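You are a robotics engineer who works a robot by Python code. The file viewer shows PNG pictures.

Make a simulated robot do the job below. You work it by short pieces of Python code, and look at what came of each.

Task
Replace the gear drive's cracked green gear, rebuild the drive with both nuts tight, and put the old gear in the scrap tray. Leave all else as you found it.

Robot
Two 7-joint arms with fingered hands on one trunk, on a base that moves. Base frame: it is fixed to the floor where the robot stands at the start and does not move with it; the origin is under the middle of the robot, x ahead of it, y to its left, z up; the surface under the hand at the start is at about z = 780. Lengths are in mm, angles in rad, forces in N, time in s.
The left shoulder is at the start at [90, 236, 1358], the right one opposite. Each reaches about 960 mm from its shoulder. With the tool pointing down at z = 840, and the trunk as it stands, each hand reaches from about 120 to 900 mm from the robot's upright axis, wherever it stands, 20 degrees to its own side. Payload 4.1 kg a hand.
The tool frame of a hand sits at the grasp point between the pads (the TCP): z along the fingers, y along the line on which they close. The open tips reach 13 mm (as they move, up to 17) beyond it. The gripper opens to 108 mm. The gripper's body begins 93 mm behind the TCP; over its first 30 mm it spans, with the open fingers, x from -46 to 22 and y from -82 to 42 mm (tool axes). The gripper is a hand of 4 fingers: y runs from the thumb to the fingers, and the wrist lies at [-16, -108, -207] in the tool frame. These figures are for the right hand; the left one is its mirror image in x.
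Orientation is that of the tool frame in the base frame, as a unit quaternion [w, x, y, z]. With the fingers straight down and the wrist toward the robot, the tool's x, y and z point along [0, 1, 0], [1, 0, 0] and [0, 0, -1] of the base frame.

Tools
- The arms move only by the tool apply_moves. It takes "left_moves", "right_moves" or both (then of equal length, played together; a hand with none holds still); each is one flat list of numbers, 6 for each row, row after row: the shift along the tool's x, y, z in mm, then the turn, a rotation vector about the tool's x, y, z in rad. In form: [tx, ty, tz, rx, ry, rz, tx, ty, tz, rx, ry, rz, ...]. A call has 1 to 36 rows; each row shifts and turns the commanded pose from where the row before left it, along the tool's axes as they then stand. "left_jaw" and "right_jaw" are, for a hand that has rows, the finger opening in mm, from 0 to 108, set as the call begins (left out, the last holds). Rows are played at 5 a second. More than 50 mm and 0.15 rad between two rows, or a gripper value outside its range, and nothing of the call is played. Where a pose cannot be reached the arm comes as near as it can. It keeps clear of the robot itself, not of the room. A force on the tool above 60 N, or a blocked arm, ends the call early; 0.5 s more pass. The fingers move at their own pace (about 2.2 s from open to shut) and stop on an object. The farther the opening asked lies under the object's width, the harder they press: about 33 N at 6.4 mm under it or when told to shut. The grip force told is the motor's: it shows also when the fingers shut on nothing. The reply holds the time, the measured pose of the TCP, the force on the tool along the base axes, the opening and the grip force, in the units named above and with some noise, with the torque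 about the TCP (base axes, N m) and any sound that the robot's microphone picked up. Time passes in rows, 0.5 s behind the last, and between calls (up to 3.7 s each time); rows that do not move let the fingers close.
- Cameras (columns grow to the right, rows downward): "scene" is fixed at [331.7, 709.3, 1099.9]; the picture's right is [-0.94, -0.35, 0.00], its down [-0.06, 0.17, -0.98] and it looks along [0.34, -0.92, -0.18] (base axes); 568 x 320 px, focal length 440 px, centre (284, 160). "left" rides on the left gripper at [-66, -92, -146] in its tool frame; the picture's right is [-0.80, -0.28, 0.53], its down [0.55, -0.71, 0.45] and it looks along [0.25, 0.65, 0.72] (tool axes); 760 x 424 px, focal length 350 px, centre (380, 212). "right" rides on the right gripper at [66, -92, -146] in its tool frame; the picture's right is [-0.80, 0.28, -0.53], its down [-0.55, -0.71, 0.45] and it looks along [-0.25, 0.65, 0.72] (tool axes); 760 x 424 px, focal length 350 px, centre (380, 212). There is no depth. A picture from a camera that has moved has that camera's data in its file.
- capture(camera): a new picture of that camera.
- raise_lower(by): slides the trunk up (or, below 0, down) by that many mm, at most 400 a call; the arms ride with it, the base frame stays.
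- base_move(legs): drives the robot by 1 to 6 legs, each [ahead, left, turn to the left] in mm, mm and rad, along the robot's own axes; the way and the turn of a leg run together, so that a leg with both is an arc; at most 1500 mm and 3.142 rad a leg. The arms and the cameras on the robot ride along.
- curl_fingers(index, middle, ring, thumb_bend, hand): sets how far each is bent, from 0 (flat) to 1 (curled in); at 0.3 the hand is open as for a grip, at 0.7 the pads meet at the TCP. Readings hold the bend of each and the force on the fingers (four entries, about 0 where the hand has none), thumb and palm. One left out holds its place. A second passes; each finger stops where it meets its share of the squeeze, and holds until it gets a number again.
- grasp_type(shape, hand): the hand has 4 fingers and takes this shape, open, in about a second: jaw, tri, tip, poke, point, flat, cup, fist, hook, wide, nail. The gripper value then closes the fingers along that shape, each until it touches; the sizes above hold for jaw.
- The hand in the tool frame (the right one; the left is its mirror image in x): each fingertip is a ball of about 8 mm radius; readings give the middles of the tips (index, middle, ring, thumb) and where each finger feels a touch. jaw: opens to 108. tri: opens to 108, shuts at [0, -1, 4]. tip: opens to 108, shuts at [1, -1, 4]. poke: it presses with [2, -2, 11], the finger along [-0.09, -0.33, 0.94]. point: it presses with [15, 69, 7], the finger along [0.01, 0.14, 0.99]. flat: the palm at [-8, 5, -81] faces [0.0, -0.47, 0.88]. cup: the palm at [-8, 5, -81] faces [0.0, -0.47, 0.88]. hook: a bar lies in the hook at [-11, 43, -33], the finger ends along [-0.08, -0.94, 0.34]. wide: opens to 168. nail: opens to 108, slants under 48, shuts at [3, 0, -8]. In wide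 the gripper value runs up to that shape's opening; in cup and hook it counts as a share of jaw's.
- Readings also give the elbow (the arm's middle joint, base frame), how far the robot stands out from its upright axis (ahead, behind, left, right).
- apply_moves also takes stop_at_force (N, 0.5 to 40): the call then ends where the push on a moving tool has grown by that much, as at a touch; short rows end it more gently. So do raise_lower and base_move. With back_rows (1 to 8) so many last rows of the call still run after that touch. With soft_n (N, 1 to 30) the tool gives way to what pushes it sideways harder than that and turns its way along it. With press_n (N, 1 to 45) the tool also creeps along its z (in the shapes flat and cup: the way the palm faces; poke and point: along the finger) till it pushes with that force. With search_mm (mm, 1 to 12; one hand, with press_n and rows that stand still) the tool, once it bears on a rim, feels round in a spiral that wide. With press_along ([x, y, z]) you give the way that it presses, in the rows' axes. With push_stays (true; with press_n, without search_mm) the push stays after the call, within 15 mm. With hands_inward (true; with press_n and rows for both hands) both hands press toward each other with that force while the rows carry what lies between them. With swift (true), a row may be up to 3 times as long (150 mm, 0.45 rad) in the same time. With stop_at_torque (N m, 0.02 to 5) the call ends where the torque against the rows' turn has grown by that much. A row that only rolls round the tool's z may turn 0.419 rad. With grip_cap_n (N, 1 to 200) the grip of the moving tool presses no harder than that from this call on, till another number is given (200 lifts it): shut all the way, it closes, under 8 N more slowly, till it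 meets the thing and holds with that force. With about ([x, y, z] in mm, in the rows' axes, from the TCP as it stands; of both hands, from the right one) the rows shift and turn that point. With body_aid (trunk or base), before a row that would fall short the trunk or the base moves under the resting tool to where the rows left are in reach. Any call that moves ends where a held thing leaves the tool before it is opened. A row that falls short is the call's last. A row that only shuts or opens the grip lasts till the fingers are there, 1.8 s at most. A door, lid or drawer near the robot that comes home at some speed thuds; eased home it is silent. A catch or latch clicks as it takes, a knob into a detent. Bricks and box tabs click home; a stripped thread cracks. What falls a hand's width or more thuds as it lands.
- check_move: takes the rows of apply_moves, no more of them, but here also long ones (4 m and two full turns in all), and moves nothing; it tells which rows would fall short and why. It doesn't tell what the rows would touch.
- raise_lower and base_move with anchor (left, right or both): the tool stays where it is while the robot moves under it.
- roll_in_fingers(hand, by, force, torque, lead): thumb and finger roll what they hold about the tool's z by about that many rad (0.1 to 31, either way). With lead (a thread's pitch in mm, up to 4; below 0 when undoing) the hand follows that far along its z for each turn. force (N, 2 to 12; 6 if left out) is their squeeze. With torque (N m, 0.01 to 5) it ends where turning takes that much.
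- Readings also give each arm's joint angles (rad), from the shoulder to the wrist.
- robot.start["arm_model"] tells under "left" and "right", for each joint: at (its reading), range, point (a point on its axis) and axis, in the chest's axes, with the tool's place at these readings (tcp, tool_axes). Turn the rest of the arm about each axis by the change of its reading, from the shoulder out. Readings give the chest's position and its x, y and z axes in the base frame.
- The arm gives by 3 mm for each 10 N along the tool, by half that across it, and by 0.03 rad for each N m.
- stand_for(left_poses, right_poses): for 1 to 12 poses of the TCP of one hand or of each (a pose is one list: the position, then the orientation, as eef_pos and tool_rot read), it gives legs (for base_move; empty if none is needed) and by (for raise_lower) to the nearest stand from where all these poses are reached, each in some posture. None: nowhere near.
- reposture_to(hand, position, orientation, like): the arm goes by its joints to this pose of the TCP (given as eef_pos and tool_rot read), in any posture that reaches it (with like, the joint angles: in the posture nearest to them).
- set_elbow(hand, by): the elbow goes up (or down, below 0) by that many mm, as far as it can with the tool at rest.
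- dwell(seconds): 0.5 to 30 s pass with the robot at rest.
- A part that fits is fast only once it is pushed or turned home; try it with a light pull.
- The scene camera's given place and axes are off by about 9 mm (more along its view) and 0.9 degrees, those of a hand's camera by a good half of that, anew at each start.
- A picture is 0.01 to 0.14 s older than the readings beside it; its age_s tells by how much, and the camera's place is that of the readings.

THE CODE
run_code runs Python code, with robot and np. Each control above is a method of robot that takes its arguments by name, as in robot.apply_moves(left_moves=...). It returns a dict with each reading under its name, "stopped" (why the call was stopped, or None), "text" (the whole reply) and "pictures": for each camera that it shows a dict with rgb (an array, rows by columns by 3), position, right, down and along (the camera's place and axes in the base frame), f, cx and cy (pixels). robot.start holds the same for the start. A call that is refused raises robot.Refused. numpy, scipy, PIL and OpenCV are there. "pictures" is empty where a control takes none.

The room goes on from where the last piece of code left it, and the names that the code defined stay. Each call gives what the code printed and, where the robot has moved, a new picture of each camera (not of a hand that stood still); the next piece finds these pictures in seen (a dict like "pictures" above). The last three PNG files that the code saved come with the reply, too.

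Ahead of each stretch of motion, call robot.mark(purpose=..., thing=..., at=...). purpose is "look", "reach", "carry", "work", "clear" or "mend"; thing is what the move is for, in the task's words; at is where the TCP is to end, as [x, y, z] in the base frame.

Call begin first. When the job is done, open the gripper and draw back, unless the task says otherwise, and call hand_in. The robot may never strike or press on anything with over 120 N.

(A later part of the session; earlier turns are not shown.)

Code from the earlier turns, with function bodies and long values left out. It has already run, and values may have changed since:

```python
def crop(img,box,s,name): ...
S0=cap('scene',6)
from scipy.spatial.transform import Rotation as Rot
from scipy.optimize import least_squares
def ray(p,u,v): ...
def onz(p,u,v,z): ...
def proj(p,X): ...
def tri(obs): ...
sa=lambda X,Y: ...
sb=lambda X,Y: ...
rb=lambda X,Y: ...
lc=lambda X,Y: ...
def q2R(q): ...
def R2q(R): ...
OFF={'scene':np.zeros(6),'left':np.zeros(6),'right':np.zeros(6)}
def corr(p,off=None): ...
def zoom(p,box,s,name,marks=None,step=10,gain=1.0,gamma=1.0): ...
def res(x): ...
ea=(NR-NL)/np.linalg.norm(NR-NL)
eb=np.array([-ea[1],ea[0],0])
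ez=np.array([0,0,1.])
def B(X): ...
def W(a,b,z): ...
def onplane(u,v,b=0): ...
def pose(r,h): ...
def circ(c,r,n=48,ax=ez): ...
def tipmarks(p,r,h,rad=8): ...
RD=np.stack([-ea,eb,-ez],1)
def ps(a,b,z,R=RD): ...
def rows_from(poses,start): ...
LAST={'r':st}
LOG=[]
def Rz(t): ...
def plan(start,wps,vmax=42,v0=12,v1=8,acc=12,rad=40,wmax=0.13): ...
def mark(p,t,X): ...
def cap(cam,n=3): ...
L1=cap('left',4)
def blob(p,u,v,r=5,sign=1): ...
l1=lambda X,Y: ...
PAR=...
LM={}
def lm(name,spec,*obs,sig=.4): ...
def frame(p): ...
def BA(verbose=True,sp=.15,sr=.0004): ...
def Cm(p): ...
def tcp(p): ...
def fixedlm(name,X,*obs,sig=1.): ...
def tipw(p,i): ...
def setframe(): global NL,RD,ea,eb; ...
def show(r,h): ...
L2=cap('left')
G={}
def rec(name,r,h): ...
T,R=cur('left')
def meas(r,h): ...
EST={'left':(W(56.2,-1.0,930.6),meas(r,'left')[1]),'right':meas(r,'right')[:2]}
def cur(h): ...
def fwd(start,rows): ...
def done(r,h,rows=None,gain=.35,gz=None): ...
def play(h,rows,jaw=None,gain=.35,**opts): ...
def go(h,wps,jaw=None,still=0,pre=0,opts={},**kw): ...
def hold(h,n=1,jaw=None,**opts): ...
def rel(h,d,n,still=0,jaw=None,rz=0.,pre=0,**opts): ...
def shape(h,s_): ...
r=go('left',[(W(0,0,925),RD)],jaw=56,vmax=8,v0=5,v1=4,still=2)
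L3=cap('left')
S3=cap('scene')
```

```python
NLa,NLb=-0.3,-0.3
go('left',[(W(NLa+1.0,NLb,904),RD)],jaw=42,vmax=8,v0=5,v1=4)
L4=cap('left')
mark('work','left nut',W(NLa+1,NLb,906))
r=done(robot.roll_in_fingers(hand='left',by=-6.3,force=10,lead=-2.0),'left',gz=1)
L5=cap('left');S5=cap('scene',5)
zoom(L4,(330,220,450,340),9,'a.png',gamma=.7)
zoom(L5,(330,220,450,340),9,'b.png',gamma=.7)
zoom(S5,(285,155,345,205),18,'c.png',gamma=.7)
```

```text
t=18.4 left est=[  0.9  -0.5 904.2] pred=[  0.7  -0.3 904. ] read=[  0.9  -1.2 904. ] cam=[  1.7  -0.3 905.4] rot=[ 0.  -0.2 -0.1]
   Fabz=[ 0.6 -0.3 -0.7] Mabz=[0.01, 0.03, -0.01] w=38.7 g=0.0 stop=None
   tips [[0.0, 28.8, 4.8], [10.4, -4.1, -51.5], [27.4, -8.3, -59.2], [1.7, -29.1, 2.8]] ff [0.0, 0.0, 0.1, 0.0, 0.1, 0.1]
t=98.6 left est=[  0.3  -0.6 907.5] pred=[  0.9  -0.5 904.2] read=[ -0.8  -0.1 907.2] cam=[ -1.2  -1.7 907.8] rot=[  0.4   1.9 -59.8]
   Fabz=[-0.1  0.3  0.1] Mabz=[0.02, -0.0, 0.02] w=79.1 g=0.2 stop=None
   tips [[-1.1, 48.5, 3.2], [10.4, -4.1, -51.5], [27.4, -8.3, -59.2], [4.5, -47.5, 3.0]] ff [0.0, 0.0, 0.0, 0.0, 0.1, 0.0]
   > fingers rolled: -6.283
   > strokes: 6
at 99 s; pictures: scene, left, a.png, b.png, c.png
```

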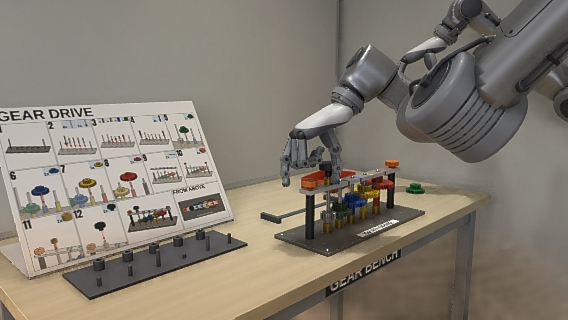

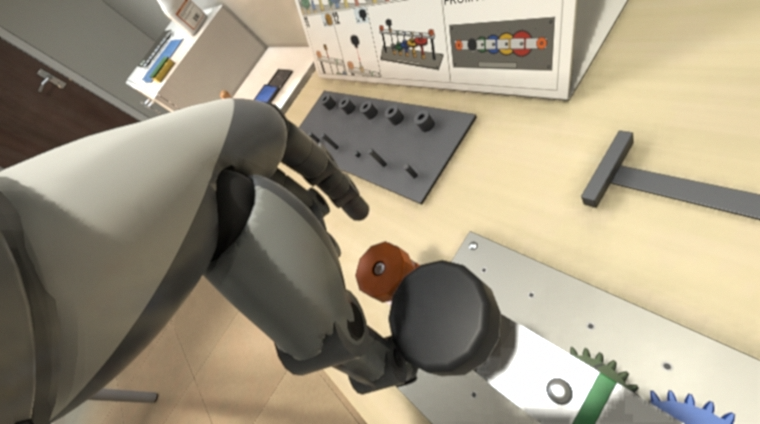

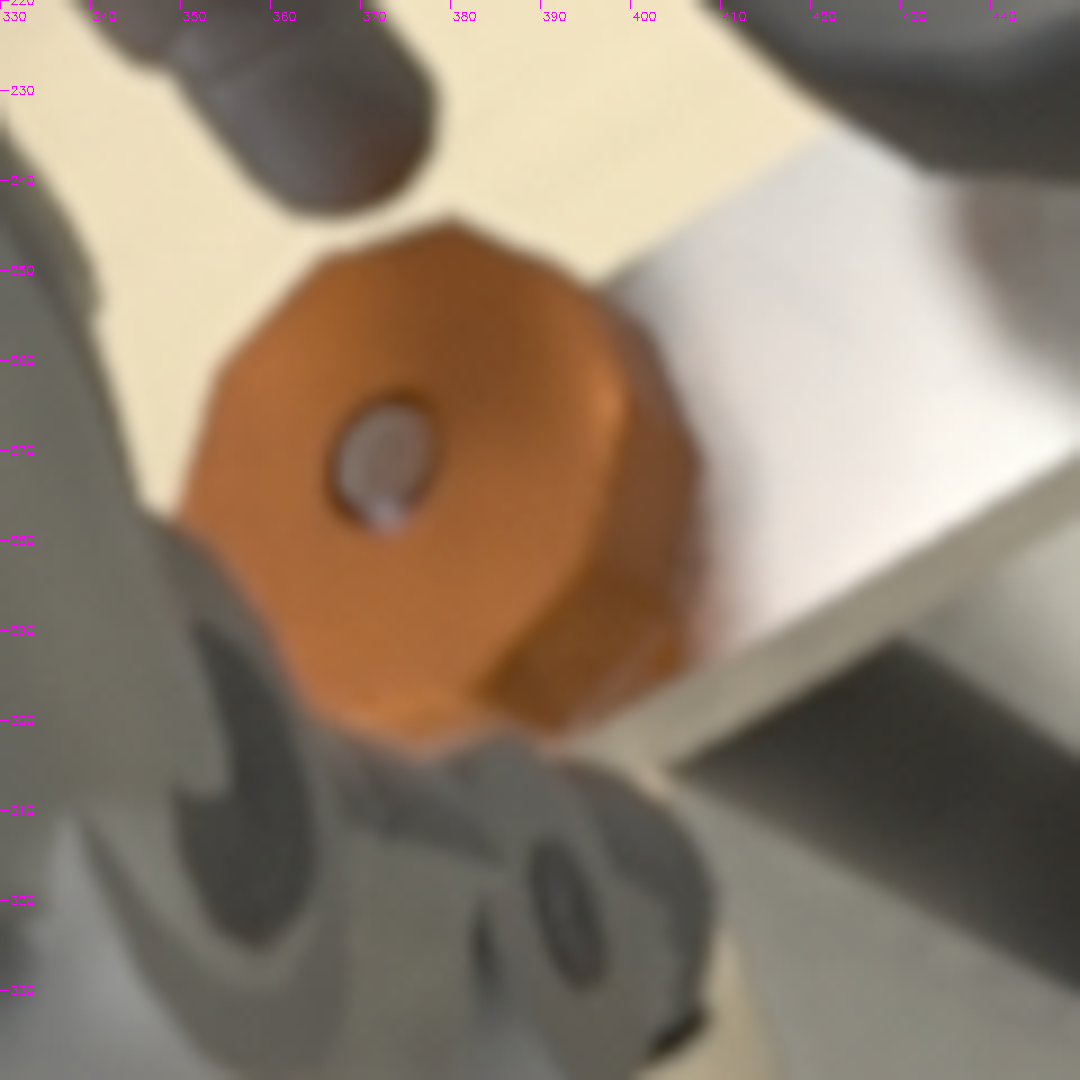

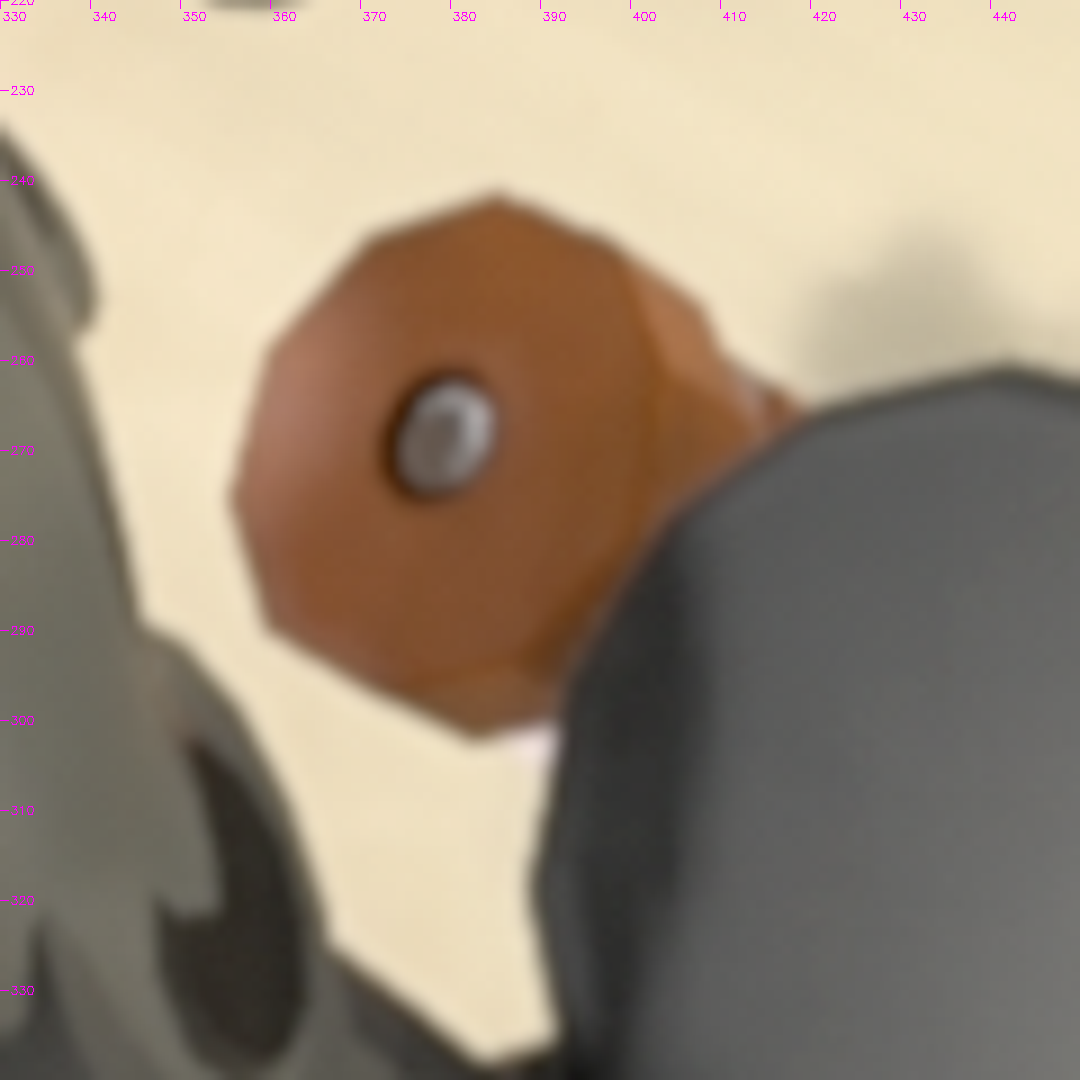

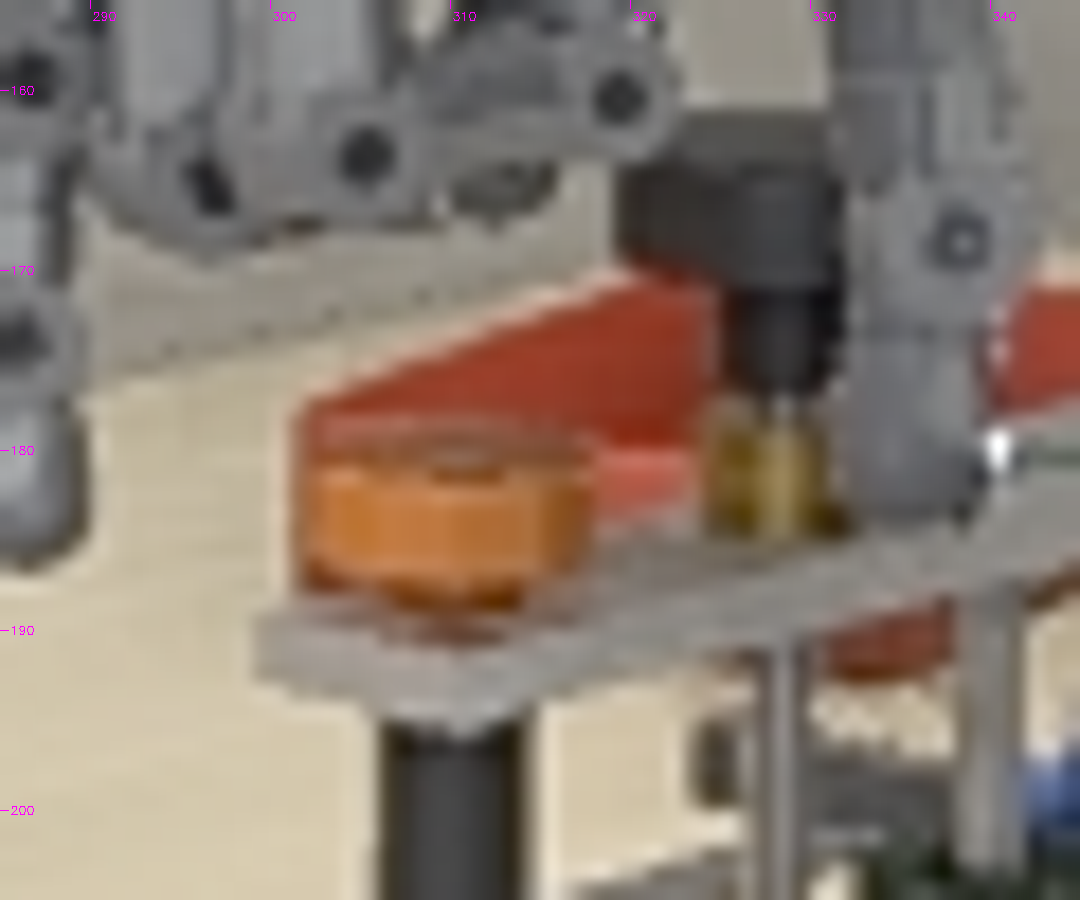

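```python
import time
def LW(n): return W(*LM[n](PAR))
def auto(p,names_=None,add=False,rmax=4.5,verbose=False):
    q=corr(p);out=[]
    for n in (names_ or [k for k in LM if k[:2] in('dn','df','so')]):
        X=LW(n);d=(X-q['position'])@q['along']
        if d<50:continue
        u,v=proj(q,X)
        if not(7<u<753 and 7<v<417):continue
        rr=int(np.clip((5.0 if n[0]=='d' else 6.5)*350/d,4,8))
        try:_,u2,v2=blob(p,u,v,rr)
        except Exception:continue
        if not np.isfinite(u2) or np.hypot(u2-u,v2-v)>rmax:continue
        g=p['rgb'].astype(float).mean(2);t=np.linspace(0,2*np.pi,24,endpoint=False)
        from scipy.ndimage import map_coordinates as mc
        ring=mc(g,[v2-.5+(rr-.5)*np.sin(t),u2-.5+(rr-.5)*np.cos(t)],order=1,mode='nearest');c=mc(g,[[v2-.5],[u2-.5]],order=1)[0]
        ok=(np.median(ring)-c>18) and (ring.std()<(0.16 if n[0]=='d' else .3)*(np.median(ring)-c))
        if verbose:print(n,round(u2,1),round(v2,1),round(u2-u,1),round(v2-v,1),ok)
        if ok:
            out.append((n,u2,v2))
            if add:lm(n,None,(p,u2,v2),sig=.25)
    return out
for p in (L2,L3,L4,L5): print([o[0] for o in auto(p,add=True)])
lm('nl',None,(L3,393.2,281.3),(L4,372.7,271.5),sig=.4)
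PAR['zn1']=908.;lm('nl1',lambda p:(0,0,p['zn1']),(L5,378.5,268.5),sig=.4)
fixedlm('t7',tipw(L3,0),(L3,365,227.5),sig=1.2)
zoom(L5,(400,70,760,330),3.8,'a.png',[proj(corr(L5),LW(n)) for n in LM if n[0] in 'drpk'],step=20)
BA(sp=.6,sr=.002)
```

```text
['dn0', 'dn1', 'dn2', 'dn3', 'dn4', 'dn5', 'so1', 'so2', 'so3', 'so4']
['dn0', 'dn1', 'dn2', 'dn3', 'dn4', 'so4']
['dn0', 'dn1', 'dn2', 'dn3', 'dn4', 'so2']
['df0', 'dn1', 'df1', 'df2', 'df3', 'so0', 'so1', 'so3']
scene [-6.5  0.6 14.8] [0.19, -0.15, -0.06] sd [2.5 2.8 2.1]
left [ 0.3  5.5 -6.5] [-0.01, 0.33, 0.1] sd [0.6 0.5 0.7]
right [ 5.7 -0.9  2.9] [-0.3, 0.27, 0.22] sd [1.  0.9 1.4]
cost 43.9926806379586 110
{'ox': (581.11, 0.5), 'oy': (-90.45, 0.42), 'th': (24.37, 0.0), 'da': (-4.91, 0.22), 'dd': (39.99, 0.05), 'db': (39.94, 0.07), 'zp': (790.27, 0.62), 'zs': (892.65, 0.67), 'zn': (905.99, 0.61), 'anr': (294.96, 0.56), 'ag': (94.21, 0.58), 'ab': (136.81, 0.55), 'ay': (183.02, 0.47), 'ar': (233.36, 0.48), 'sa': (-149.7, 0.48), 'sd': (49.89, 0.12), 'sb': (154.9, 0.4), 'sz': (803.88, 0.83), 'r1': (32.69, 0.32), 'r2': (258.51, 0.46), 'rb1': (120.27, 0.35), 'rb2': (179.28, 0.38), 'rz': (795.14, 0.79), 'rw': (9.0, 0.25), 'pa1': (-33.97, 0.38), 'pa2': (329.14, 0.52), 'pb1': (-73.64, 0.29), 'pb2': (64.14, 0.27), 'gnew_a': (504.08, 0.86), 'gnew_b': (45.81, 0.67), 'gnew_z': (806.36, 1.73), 'kfr_a': (-99.99, 0.55), 'kfr_b': (179.35, 0.75), 'kfr_z': (786.1, 1.13), 'knr_a': (-99.85, 0.49), 'knr_b': (70.63, 0.47), 'knr_z': (787.23, 1.05), 'kfl_a': (-398.47, 1.1), 'kfl_b': (179.13, 0.84), 'kfl_z': (786.48, 1.14), 'zn1': (906.9, 0.72)}
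rLno left 659 259 [ 1.  -0.1]
rRno right 204 185 [ 1.2 -0.6]
at 99 s; pictures: a.png
```

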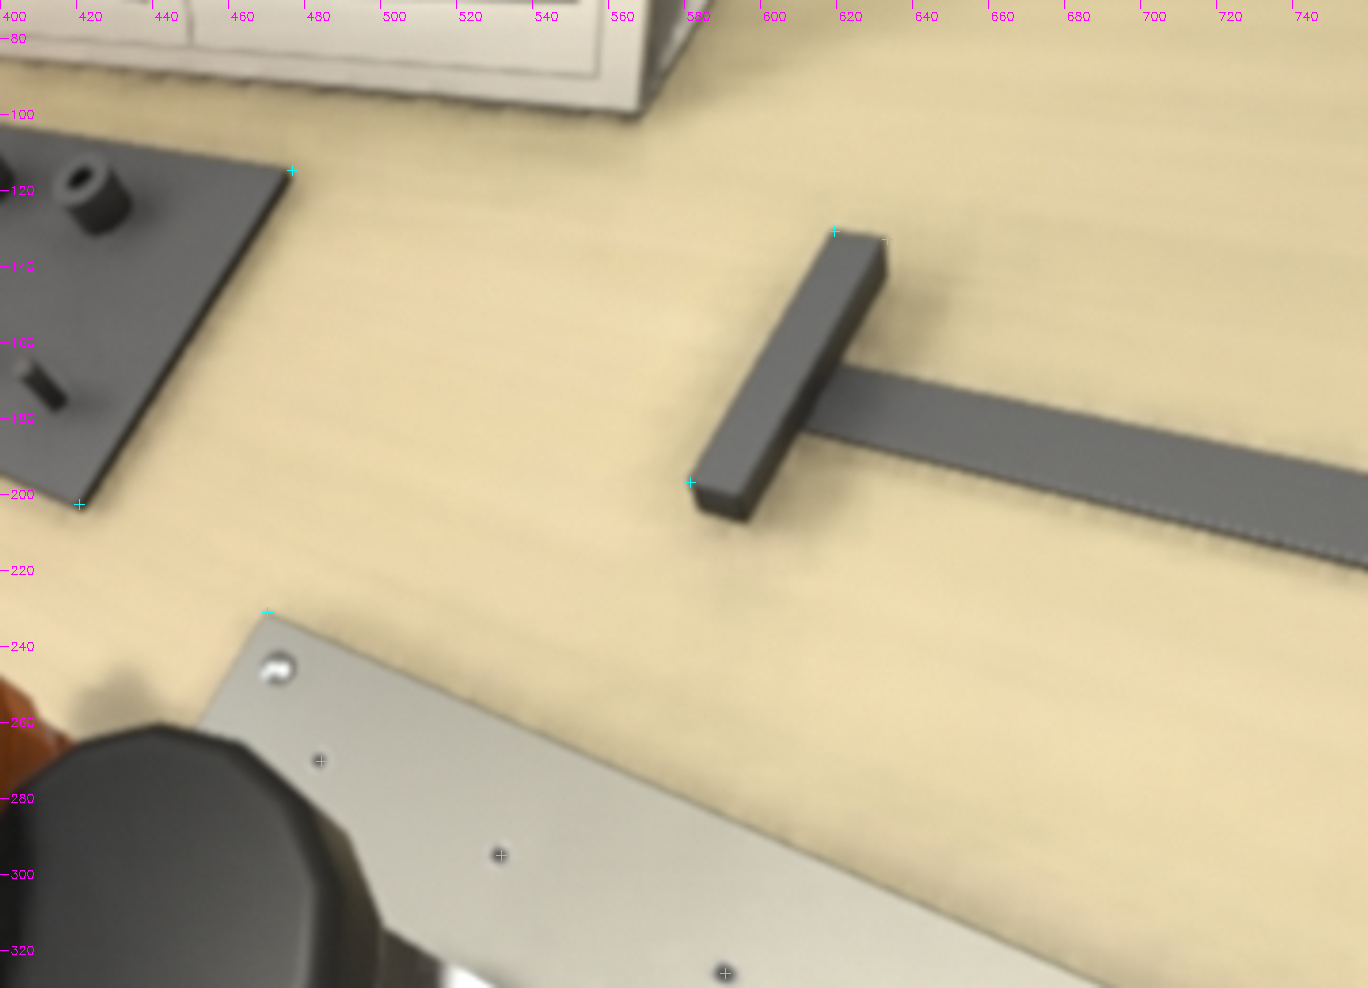

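```python
setframe();Sc=corr(S0)
print(LAST['r']['text'])
def RY(deg): return RD@Rz(np.radians(deg))
def yaw(h): return np.degrees(Rot.from_matrix(RD.T@cur(h)[1]).as_rotvec()[2])
def pnp(p,extra=(),sp=.8,sr=.003,verbose=True):
    obs=auto(p)+list(extra);o0=OFF[p['cam']]
    def f(x):
        q=corr(p,o0+x);return np.r_[np.ravel([(proj(q,LW(n) if isinstance(n,str) else n)-[u,v])/.25 for n,u,v in obs]),x[:3]/sp,x[3:]/sr]
    s_=least_squares(f,np.zeros(6),loss='soft_l1',f_scale=2,x_scale='jac')
    q=corr(p,o0+s_.x);pn=corr(p,s_.x);T,R=tcp(pn);q['T']=T;q['R']=R
    if verbose:print('pnp n',len(obs),'cost',round(s_.cost,1),'TCP',B(T),'rot',np.round(np.degrees(Rot.from_matrix(RD.T@R).as_rotvec()),2).tolist())
    return q
for p in (L1,L2,L3,L4,L5):pnp(p)
EST['left']=meas(LAST['r'],'left')[:2]
T,R=cur('left')
print(robot.check_move(left_moves=rows_from([(W(0,0,906),RY(a)) for a in (-50,0,50,55)],(T,R)))['text'])
```

```text
time: 98.6
left_eef_pos: [581.0, -90.2, 907.2]
left_tool_rot: [-0.011, 0.457, 0.889, 0.011]
left_wrist_force: [0.3, 0.0, 0.1]
left_mean force: [0.52, -0.44, 0.13]
left_torque: [-0.01, -0.02, 0.02]
left_width: 79.1
left_grip_force: 0.2
left_shape: tip
left_bend: [0.4, 0.93, 0.95, 0.41]
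left_finger forces: [0.0, 0.0, 0.0, 0.0, 0.1, 0.0]
left_fingertips: [[-1.1, 48.5, 3.2], [10.4, -4.1, -51.5], [27.4, -8.3, -59.2], [4.5, -47.5, 3.0]]
left_joint angles: [0.719, -0.084, -1.068, 1.342, -0.052, -1.888, 1.754]
left_elbow: [323.5, 150.4, 1063.8]
right_eef_pos: [424.0, -525.2, 1059.3]
right_tool_rot: [-0.001, 0.707, 0.707, 0.0]
right_wrist_force: [0.4, 0.1, 0.1]
right_mean force: [0.06, 0.03, -0.03]
right_torque: [0.01, -0.03, -0.01]
right_width: 107.8
right_grip_force: 0.0
right_shape: jaw
right_bend: [0.3, 0.3, 0.3, 0.3]
right_finger forces: [0.1, 0.0, 0.1, 0.0, 0.1, 0.0]
right_fingertips: [[9.5, 61.3, 3.8], [-9.9, 61.6, 4.2], [-28.9, 61.8, -0.1], [-6.7, -60.7, 1.6]]
right_joint angles: [-0.136, 0.681, 0.506, 2.321, 0.852, -1.658, 0.126]
right_elbow: [48.2, -490.5, 1058.1]
trunk travel left (down, up): [-853.0, 87.0]
robot x, y, heading: [-0.7, -1.1, -0.003]
stands out: [639.0, 289.0, 311.0, 581.0]
chest position: [2.8, -4.4, 1345.9]
chest axes: [[1.0, 0.0, -0.0027], [0.0, 1.0, 0.0024], [0.0027, -0.0024, 1.0]]
fingers rolled: -6.283
strokes: 6
pnp n 9 cost 1.4 TCP [ 52.4  -1.7 976.2] rot [0.16, 0.13, 0.12]
pnp n 10 cost 1.3 TCP [ 57.5  -0.8 930.6] rot [-0.11, -0.22, -0.4]
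pnp n 6 cost 0.7 TCP [  0.8  -0.3 925.8] rot [0.31, 0.14, -0.37]
pnp n 6 cost 1.1 TCP [  1.6  -0.1 905. ] rot [-0.06, -0.12, -0.36]
pnp n 8 cost 0.6 TCP [ -0.5  -1.7 907.3] rot [0.33, 1.89, -60.08]
every row is in reach
left fingertips at the last pose, as now bent (base frame): [[590.0, -138.0, 901.0], [590.0, -85.0, 956.0], [606.0, -78.0, 965.0], [577.0, -43.0, 903.0]]
at 99 s; pictures: scene
```

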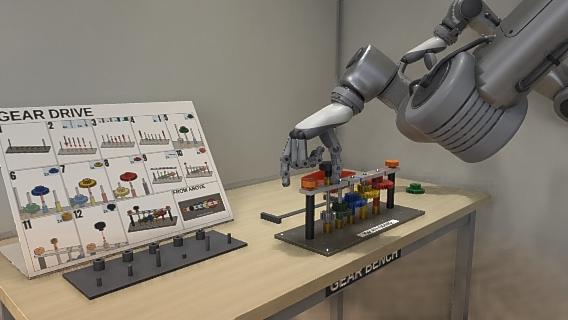

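```python
import re,ast
def chk(h,row):
    t=robot.check_move(**{h+'_moves':[float(x) for x in row]})['text']
    l=[x for x in t.split('\n') if 'fingertips at the last' in x][0]
    return np.array(ast.literal_eval(l.split('frame): ')[1]))
def cmdpose(h,n=8):
    tips=np.array(LAST['r'][h+'_fingertips']);A=[];Bq=[]
    rng=np.random.default_rng(0)
    for i in range(n):
        d=rng.normal(size=3);d*=150/np.linalg.norm(d)
        for s_ in(1,-1):
            A.append(tips+s_*d);Bq.append(chk(h,list(s_*d)+[0,0,0]))
    A=np.concatenate(A);Bq=np.concatenate(Bq)
    R=Rot.align_vectors(Bq-Bq.mean(0),A-A.mean(0))[0].as_matrix();T=Bq.mean(0)-R@A.mean(0)
    return T,R,np.std(A@R.T+T-Bq)
t0=time.time();T,R,e=cmdpose('left',4);print(B(T),np.degrees(Rot.from_matrix(RD.T@R).as_rotvec()),e,time.time()-t0)
```

```text
[ -0.2  -1.  906.4] [  0.5   1.7 -60.1] 0.6704655060093949 0.896618127822876
at 99 s; pictures: scene
```

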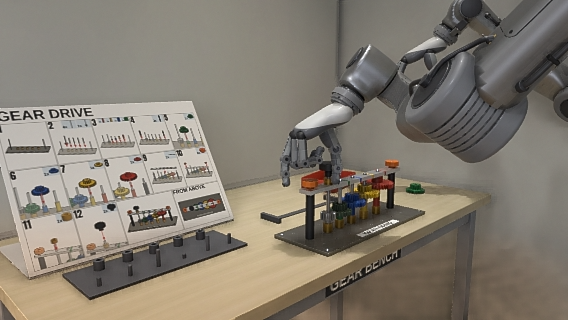

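```python
def rollrows(ang,step=.36):
    n=max(1,int(np.ceil(abs(ang)/step)));w=np.ones(n)
    if n>=4:w[0]=w[-1]=.75
    w=w/w.sum()*ang
    if np.abs(w).max()>.41:w=np.ones(n)*ang/n
    return [x for a in w for x in (0,0,0,0,0,a)]
def swing(h,X,deg,jaw=None,pre=1,still=0,**o):
    # open (or hold), put the small pose error right in one row, then pure rolls to the yaw deg
    s_=cur(h);y=yaw(h);mid=(np.array(X),RY(y))
    return play(h,[0.]*6*pre+rows_from([mid],s_)+rollrows(np.radians(deg-y))+[0.]*6*still,jaw,**o)
mark('work','left nut',W(0,0,907))
r=swing('left',W(0,0,905.5),50,jaw=42,pre=0)
r=hold('left',1,jaw=15,grip_cap_n=20)
r=swing('left',cur('left')[0]+ez*1.5,-50,pre=0,still=3)
print([l for l in r['text'].split('\n') if 'mean' in l])
L6=cap('left');S6=cap('scene',5)
zoom(L6,(330,220,450,340),9,'a.png',gamma=.7)
zoom(S6,(285,155,345,205),18,'c.png',gamma=.7)
```

```text
t=100.5 left est=[  0.1  -0.2 905.5] pred=[  0.    0.  905.5] read=[  0.6   0.  905.3] cam=[  0.1  -1.  906. ] rot=[-0.1  0.2 50.1]
   Fabz=[ 0.4 -0.1 -1.1] Mabz=[0.01, 0.04, 0.02] w=40.8 g=0.0 stop=None
   tips [[0.7, 30.1, 5.4], [9.1, -3.8, -51.1], [27.4, -8.3, -59.2], [2.1, -29.9, 3.3]] ff [0.1, 0.0, 0.0, 0.1, 0.0, 0.1]
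t=101.8 left est=[  0.2   0.5 905.4] pred=[  0.1  -0.2 905.5] read=[  0.1   2.  904.1] cam=[  0.6   1.4 906. ] rot=[-0.1 -0.  49.9]
   Fabz=[ 1.   0.5 -0.8] Mabz=[-0.01, 0.0, -0.04] w=26.1 g=20.1 stop=None
   tips [[-1.6, 18.8, 3.9], [8.7, -4.5, -55.6], [27.1, -8.6, -64.0], [1.7, -21.2, 2.7]] ff [18.0, 0.0, 0.1, 0.1, 17.0, 0.1]
   > left_touch: [[-1.2, 15.1, 4.0], -, -, [0.0, -15.4, 2.2]]
t=104.1 left est=[ -0.4   0.2 906.6] pred=[  0.2   0.5 906.9] read=[ -1.9  -0.6 905.3] cam=[ -0.9   0.1 906.7] rot=[ -0.1   0.  -50.3]
   Fabz=[-2.2 -2.3 -1.8] Mabz=[-0.01, 0.03, -0.02] w=25.1 g=20.2 stop=None
   tips [[-4.2, 19.0, 4.9], [9.6, -1.7, -62.8], [26.8, -3.4, -71.1], [1.7, -21.2, 2.7]] ff [17.9, 0.0, 0.0, 0.1, 18.6, 0.0]
   > left_touch: [[-4.3, 14.0, 4.6], -, -, [-0.5, -16.1, 3.5]]
['left_mean force: [-0.97, 3.49, -0.95]', 'right_mean force: [0.14, 0.08, -0.18]']
at 104 s; pictures: scene, left, a.png, c.png
```

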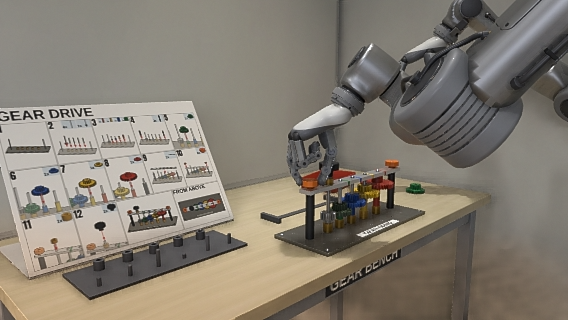

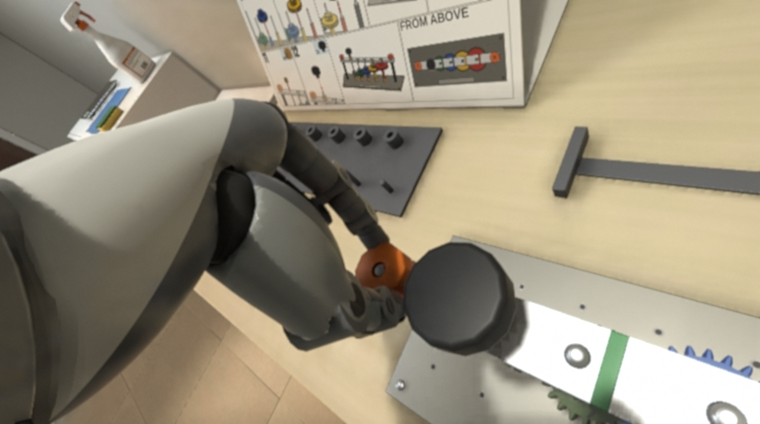

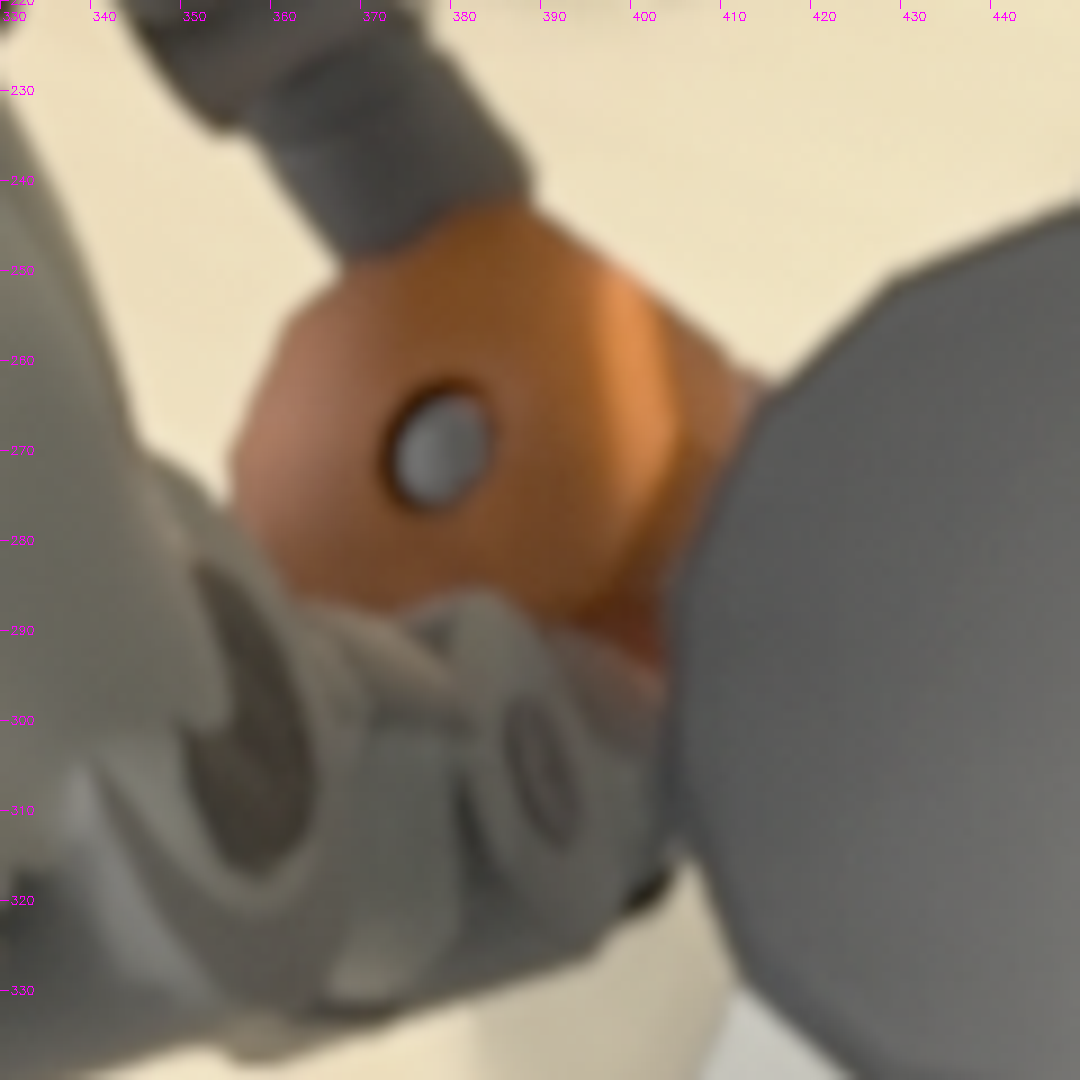

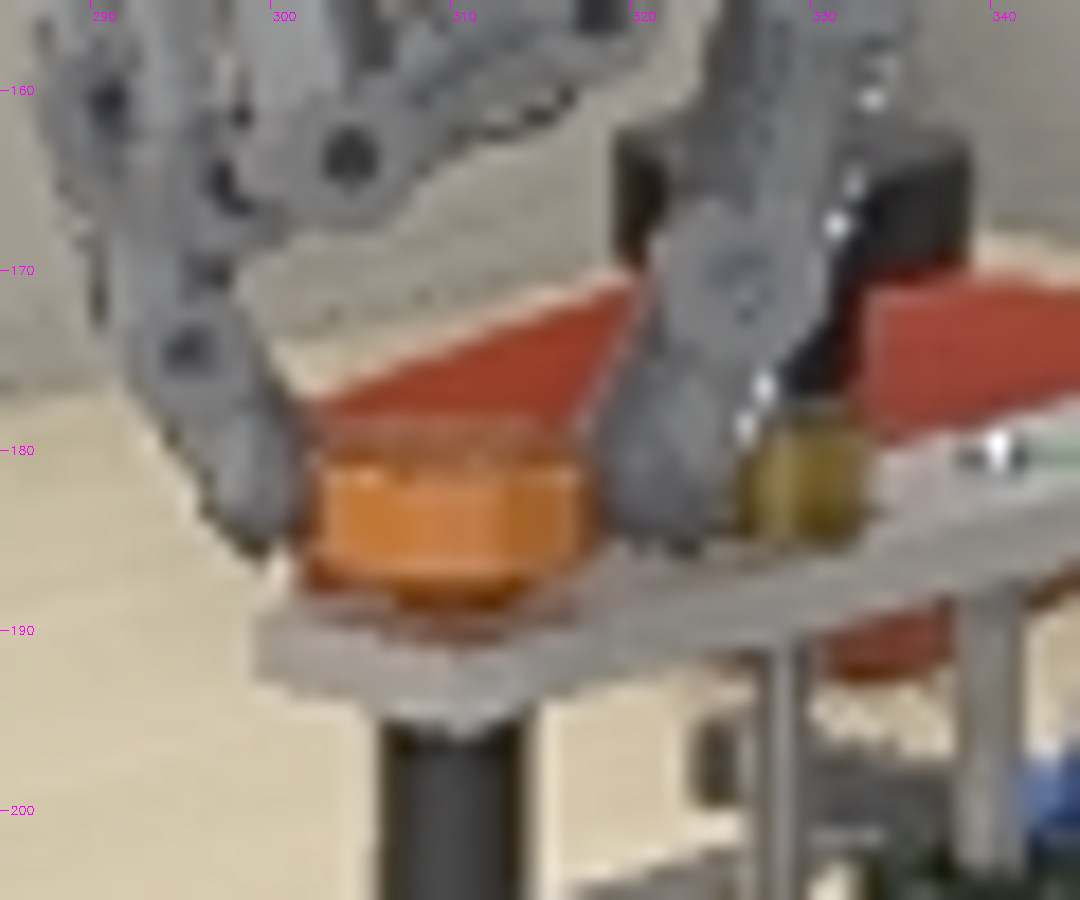

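```python
def meanF(r,h):
    v=r.get(h+'_mean force',r[h+'_wrist_force']);v=np.array(v);return np.array([v@ea,v@eb,v[2]])
NUTCOL={'left':(305,315),'right':(388,396)}
def nutedge(p,h):
    # row of the lower edge of the nut's bright head
    c0,c1=NUTCOL[h];a=p['rgb'][135:195,c0:c1].astype(float).mean(1)
    o=a[:,0]+a[:,1]*1.0-2*a[:,2]
    i=int(np.argmax(np.convolve(o,np.ones(3),'same')));pk=o[i-1:i+2].mean()
    j=i
    while o[j+1]>pk*0.72:j+=1
    return 135+j+.5+(o[j]-pk*.72)/(o[j]-o[j+1])
print([round(nutedge(p,'left'),2) for p in (S0,S3,S5,S6)],round(nutedge(S0,'right'),2))
E0={h:nutedge(S0,h) for h in NUTCOL};SCL={'left':1.95,'right':2.42}
def nutrise(h,n=4): return (E0[h]-nutedge(cap('scene',n),h))*SCL[h]
import io,contextlib
def quiet(f,*a,**k):
    b_=io.StringIO()
    with contextlib.redirect_stdout(b_):r=f(*a,**k)
    for l in b_.getvalue().split('\n'):
        if l.startswith('   >') and 'touch' not in l:print(l)
    if r['stopped']:print('STOPPED',r['stopped'])
    return r
TURN={'left':360+100.,'right':0.}
def undo(h,X,y0,y1,rise,pull=2.6):
    quiet(swing,h,X+ez*rise,y0,jaw=42)
    quiet(hold,h,1,jaw=15,gain=0)
    r=quiet(swing,h,cur(h)[0]+ez*pull,y1,pre=0,still=3,gain=0)
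    TURN[h]+=y0-y1;F=meanF(r,h);nr=nutrise(h)
    print(f"t={r['time']} turns={TURN[h]/360:.2f} rise={nr:.1f} F={F} Mz={r[h+'_torque'][2]} w={r[h+'_width']} z={r['Tm'][2]:.1f} touch={r.get(h+'_touch')}")
    return r,F,nr
nr=nutrise('left');print(nr)
for i in range(4):
    r,F,nr2=undo('left',W(0,0,904),50,-50,nr)
    nr=nr2
    if F[2]>-1.2 or r['stopped']:break
S6=cap('scene',5);L6=cap('left')
zoom(L6,(330,220,450,340),9,'a.png',gamma=.7)
zoom(S6,(285,155,345,205),18,'c.png',gamma=.7)
```

```text
[np.float64(187.14), np.float64(187.88), np.float64(187.25), np.float64(187.09)] 165.29
0.10926316979002734
t=110.6 turns=1.56 rise=0.4 F=[-2.8 -1.2 -1.1] Mz=0.01 w=25.9 z=905.2 touch=[[1.5, 15.3, 4.3], None, None, [0.7, -15.2, 3.4]]
at 111 s; pictures: scene, a.png, c.png
```

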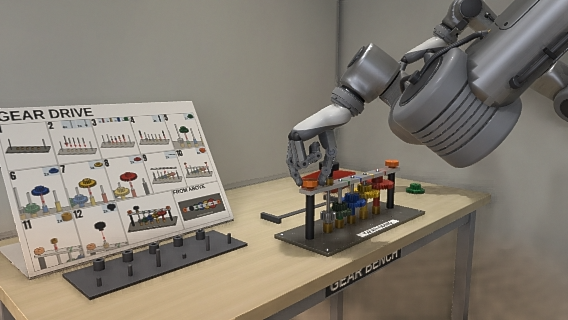

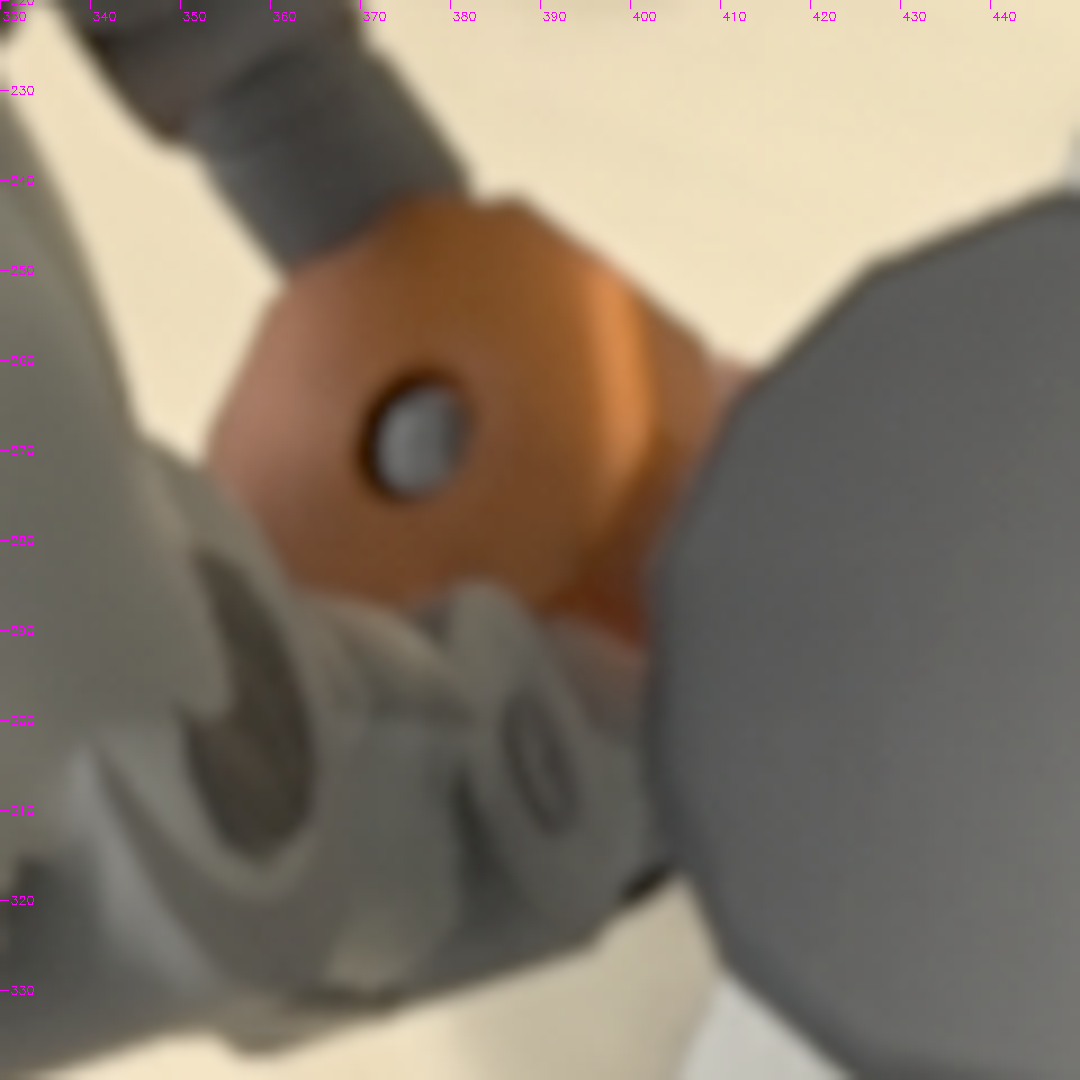

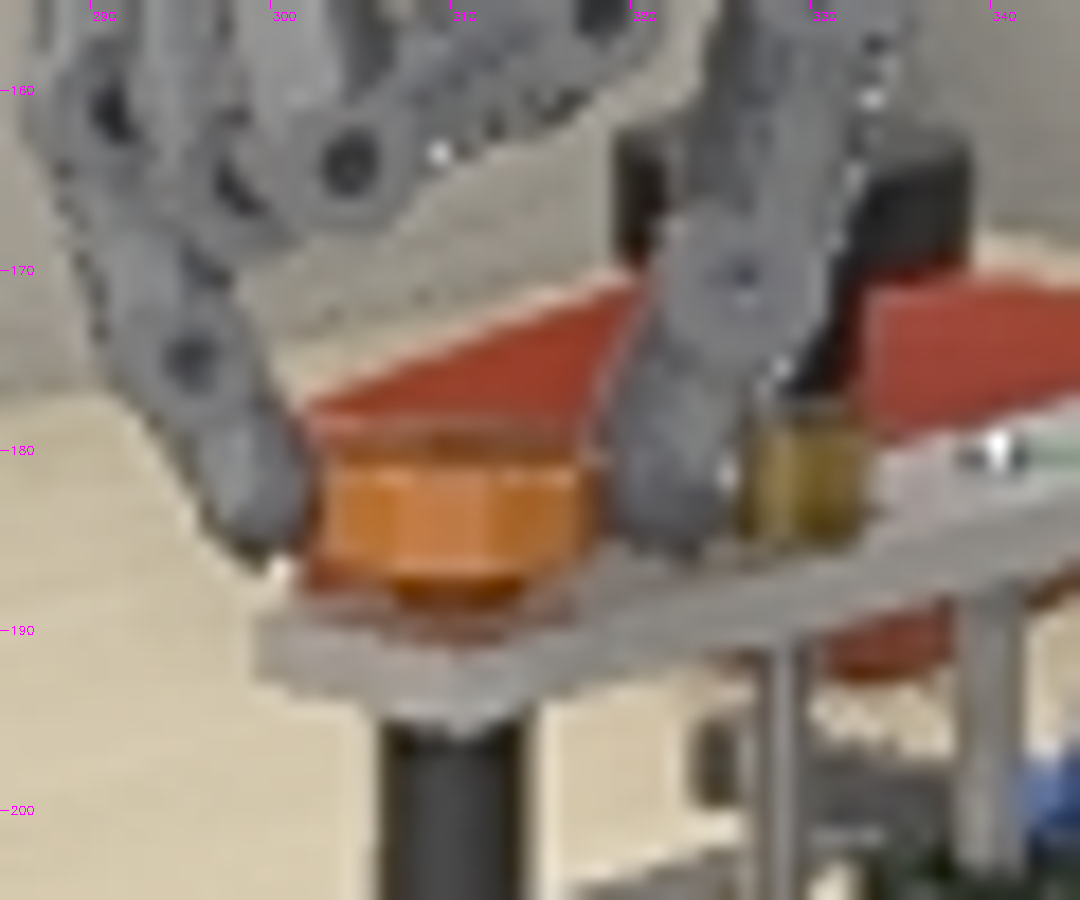

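```python
def play2(rows,jaws={},gain=.35,q=False,**opts):
    n=max(len(v) for v in rows.values());assert n<=216
    rows={h:list(v)+[0.]*(n-len(v)) for h,v in rows.items()}
    a={h+'_moves':[float(x) for x in v] for h,v in rows.items()};a.update({h+'_jaw':j for h,j in jaws.items()});a.update(opts)
    r=robot.apply_moves(**a);out={}
    for h in rows:
        f=lambda:done(dict(r),h,rows[h],gain=gain,gz=1 if 'press_n' in opts else None)
        out[h]=quiet(f) if q else f()
    return out
def swingrows(h,X,deg,pre=1):
    s_=cur(h);y=yaw(h);return [0.]*6*pre+rows_from([(np.array(X),RY(y))],s_)+rollrows(np.radians(deg-y))
AR=295.0
EST['right']=meas(LAST['r'],'right')[:2]
mark('reach','right nut',W(AR,0,904))
shape('right','tip')
s_=cur('right')
rr=rows_from(plan(s_,[(W(AR+10,0,985),RY(15)),(W(AR,0,935),RY(30))],v1=5),s_)
o=play2({'left':swingrows('left',W(0,0,906),52),'right':rr+[0.]*6},{'left':42,'right':58})
R1=cap('right');S7=cap('scene')
print(auto(R1,verbose=True))
zoom(R1,(0,100,460,424),3,'a.png',tipmarks(R1,R1['r'],'right',6.5)+[proj(corr(R1),circ(W(AR,0,906),15.5))]+[proj(corr(R1),LW(n)) for n in LM if n[0] in 'drps'],gamma=.7,step=20)
```

```text
t=111.5 right est=[ 460.5   36.6 1059.1] pred=[ 460.5   36.6 1059.1] read=[ 460.7   36.3 1059.6] cam=[ 460.2   36.8 1058.7] rot=[  0.1   0.  -24.4]
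   Fabz=[-1.  -0.  -0.3] Mabz=[0.03, 0.0, -0.02] w=103.8 g=0.0 stop=None
   tips [[1.9, 56.4, 5.2], [-9.9, -2.8, -45.0], [-28.0, -8.1, -56.8], [-6.7, -60.7, 1.6]] ff [0.0, 0.1, 0.0, 0.0, 0.0, 0.0]
t=114.8 left est=[ -0.2  -0.2 905.8] pred=[  0.   0. 906.] read=[ -1.   -0.6 904.5] cam=[ -0.2  -0.7 906.1] rot=[ 0.2 -0.1 52. ]
   Fabz=[0.6 0.6 0.5] Mabz=[0.01, 0.03, -0.01] w=42.8 g=0.1 stop=None
   tips [[0.2, 28.6, 3.8], [9.7, -3.4, -51.2], [27.4, -8.1, -60.5], [1.8, -28.3, 3.9]] ff [0.0, 0.0, 0.0, 0.0, 0.0, 0.0]
t=114.8 right est=[294.5  -0.5 935.6] pred=[295.  -0. 935.] read=[293.7  -0.7 937.1] cam=[293.6  -2.1 936.6] rot=[ 0.1  0.1 30.1]
   Fabz=[-0.5  0.6 -0.4] Mabz=[0.02, -0.01, 0.03] w=60.3 g=0.1 stop=None
   tips [[0.1, 37.4, 3.8], [-9.5, -3.7, -51.5], [-26.9, -7.8, -59.5], [-4.3, -37.7, 3.2]] ff [0.0, 0.1, 0.0, 0.0, 0.0, 0.0]
dn5 117.7 417.6 -1.9 2.4 True
dn7 253.0 395.1 -0.9 2.0 False
[('dn5', np.float64(117.65979317985966), np.float64(417.59947063892656))]
at 115 s; pictures: scene, right, left, a.png
```

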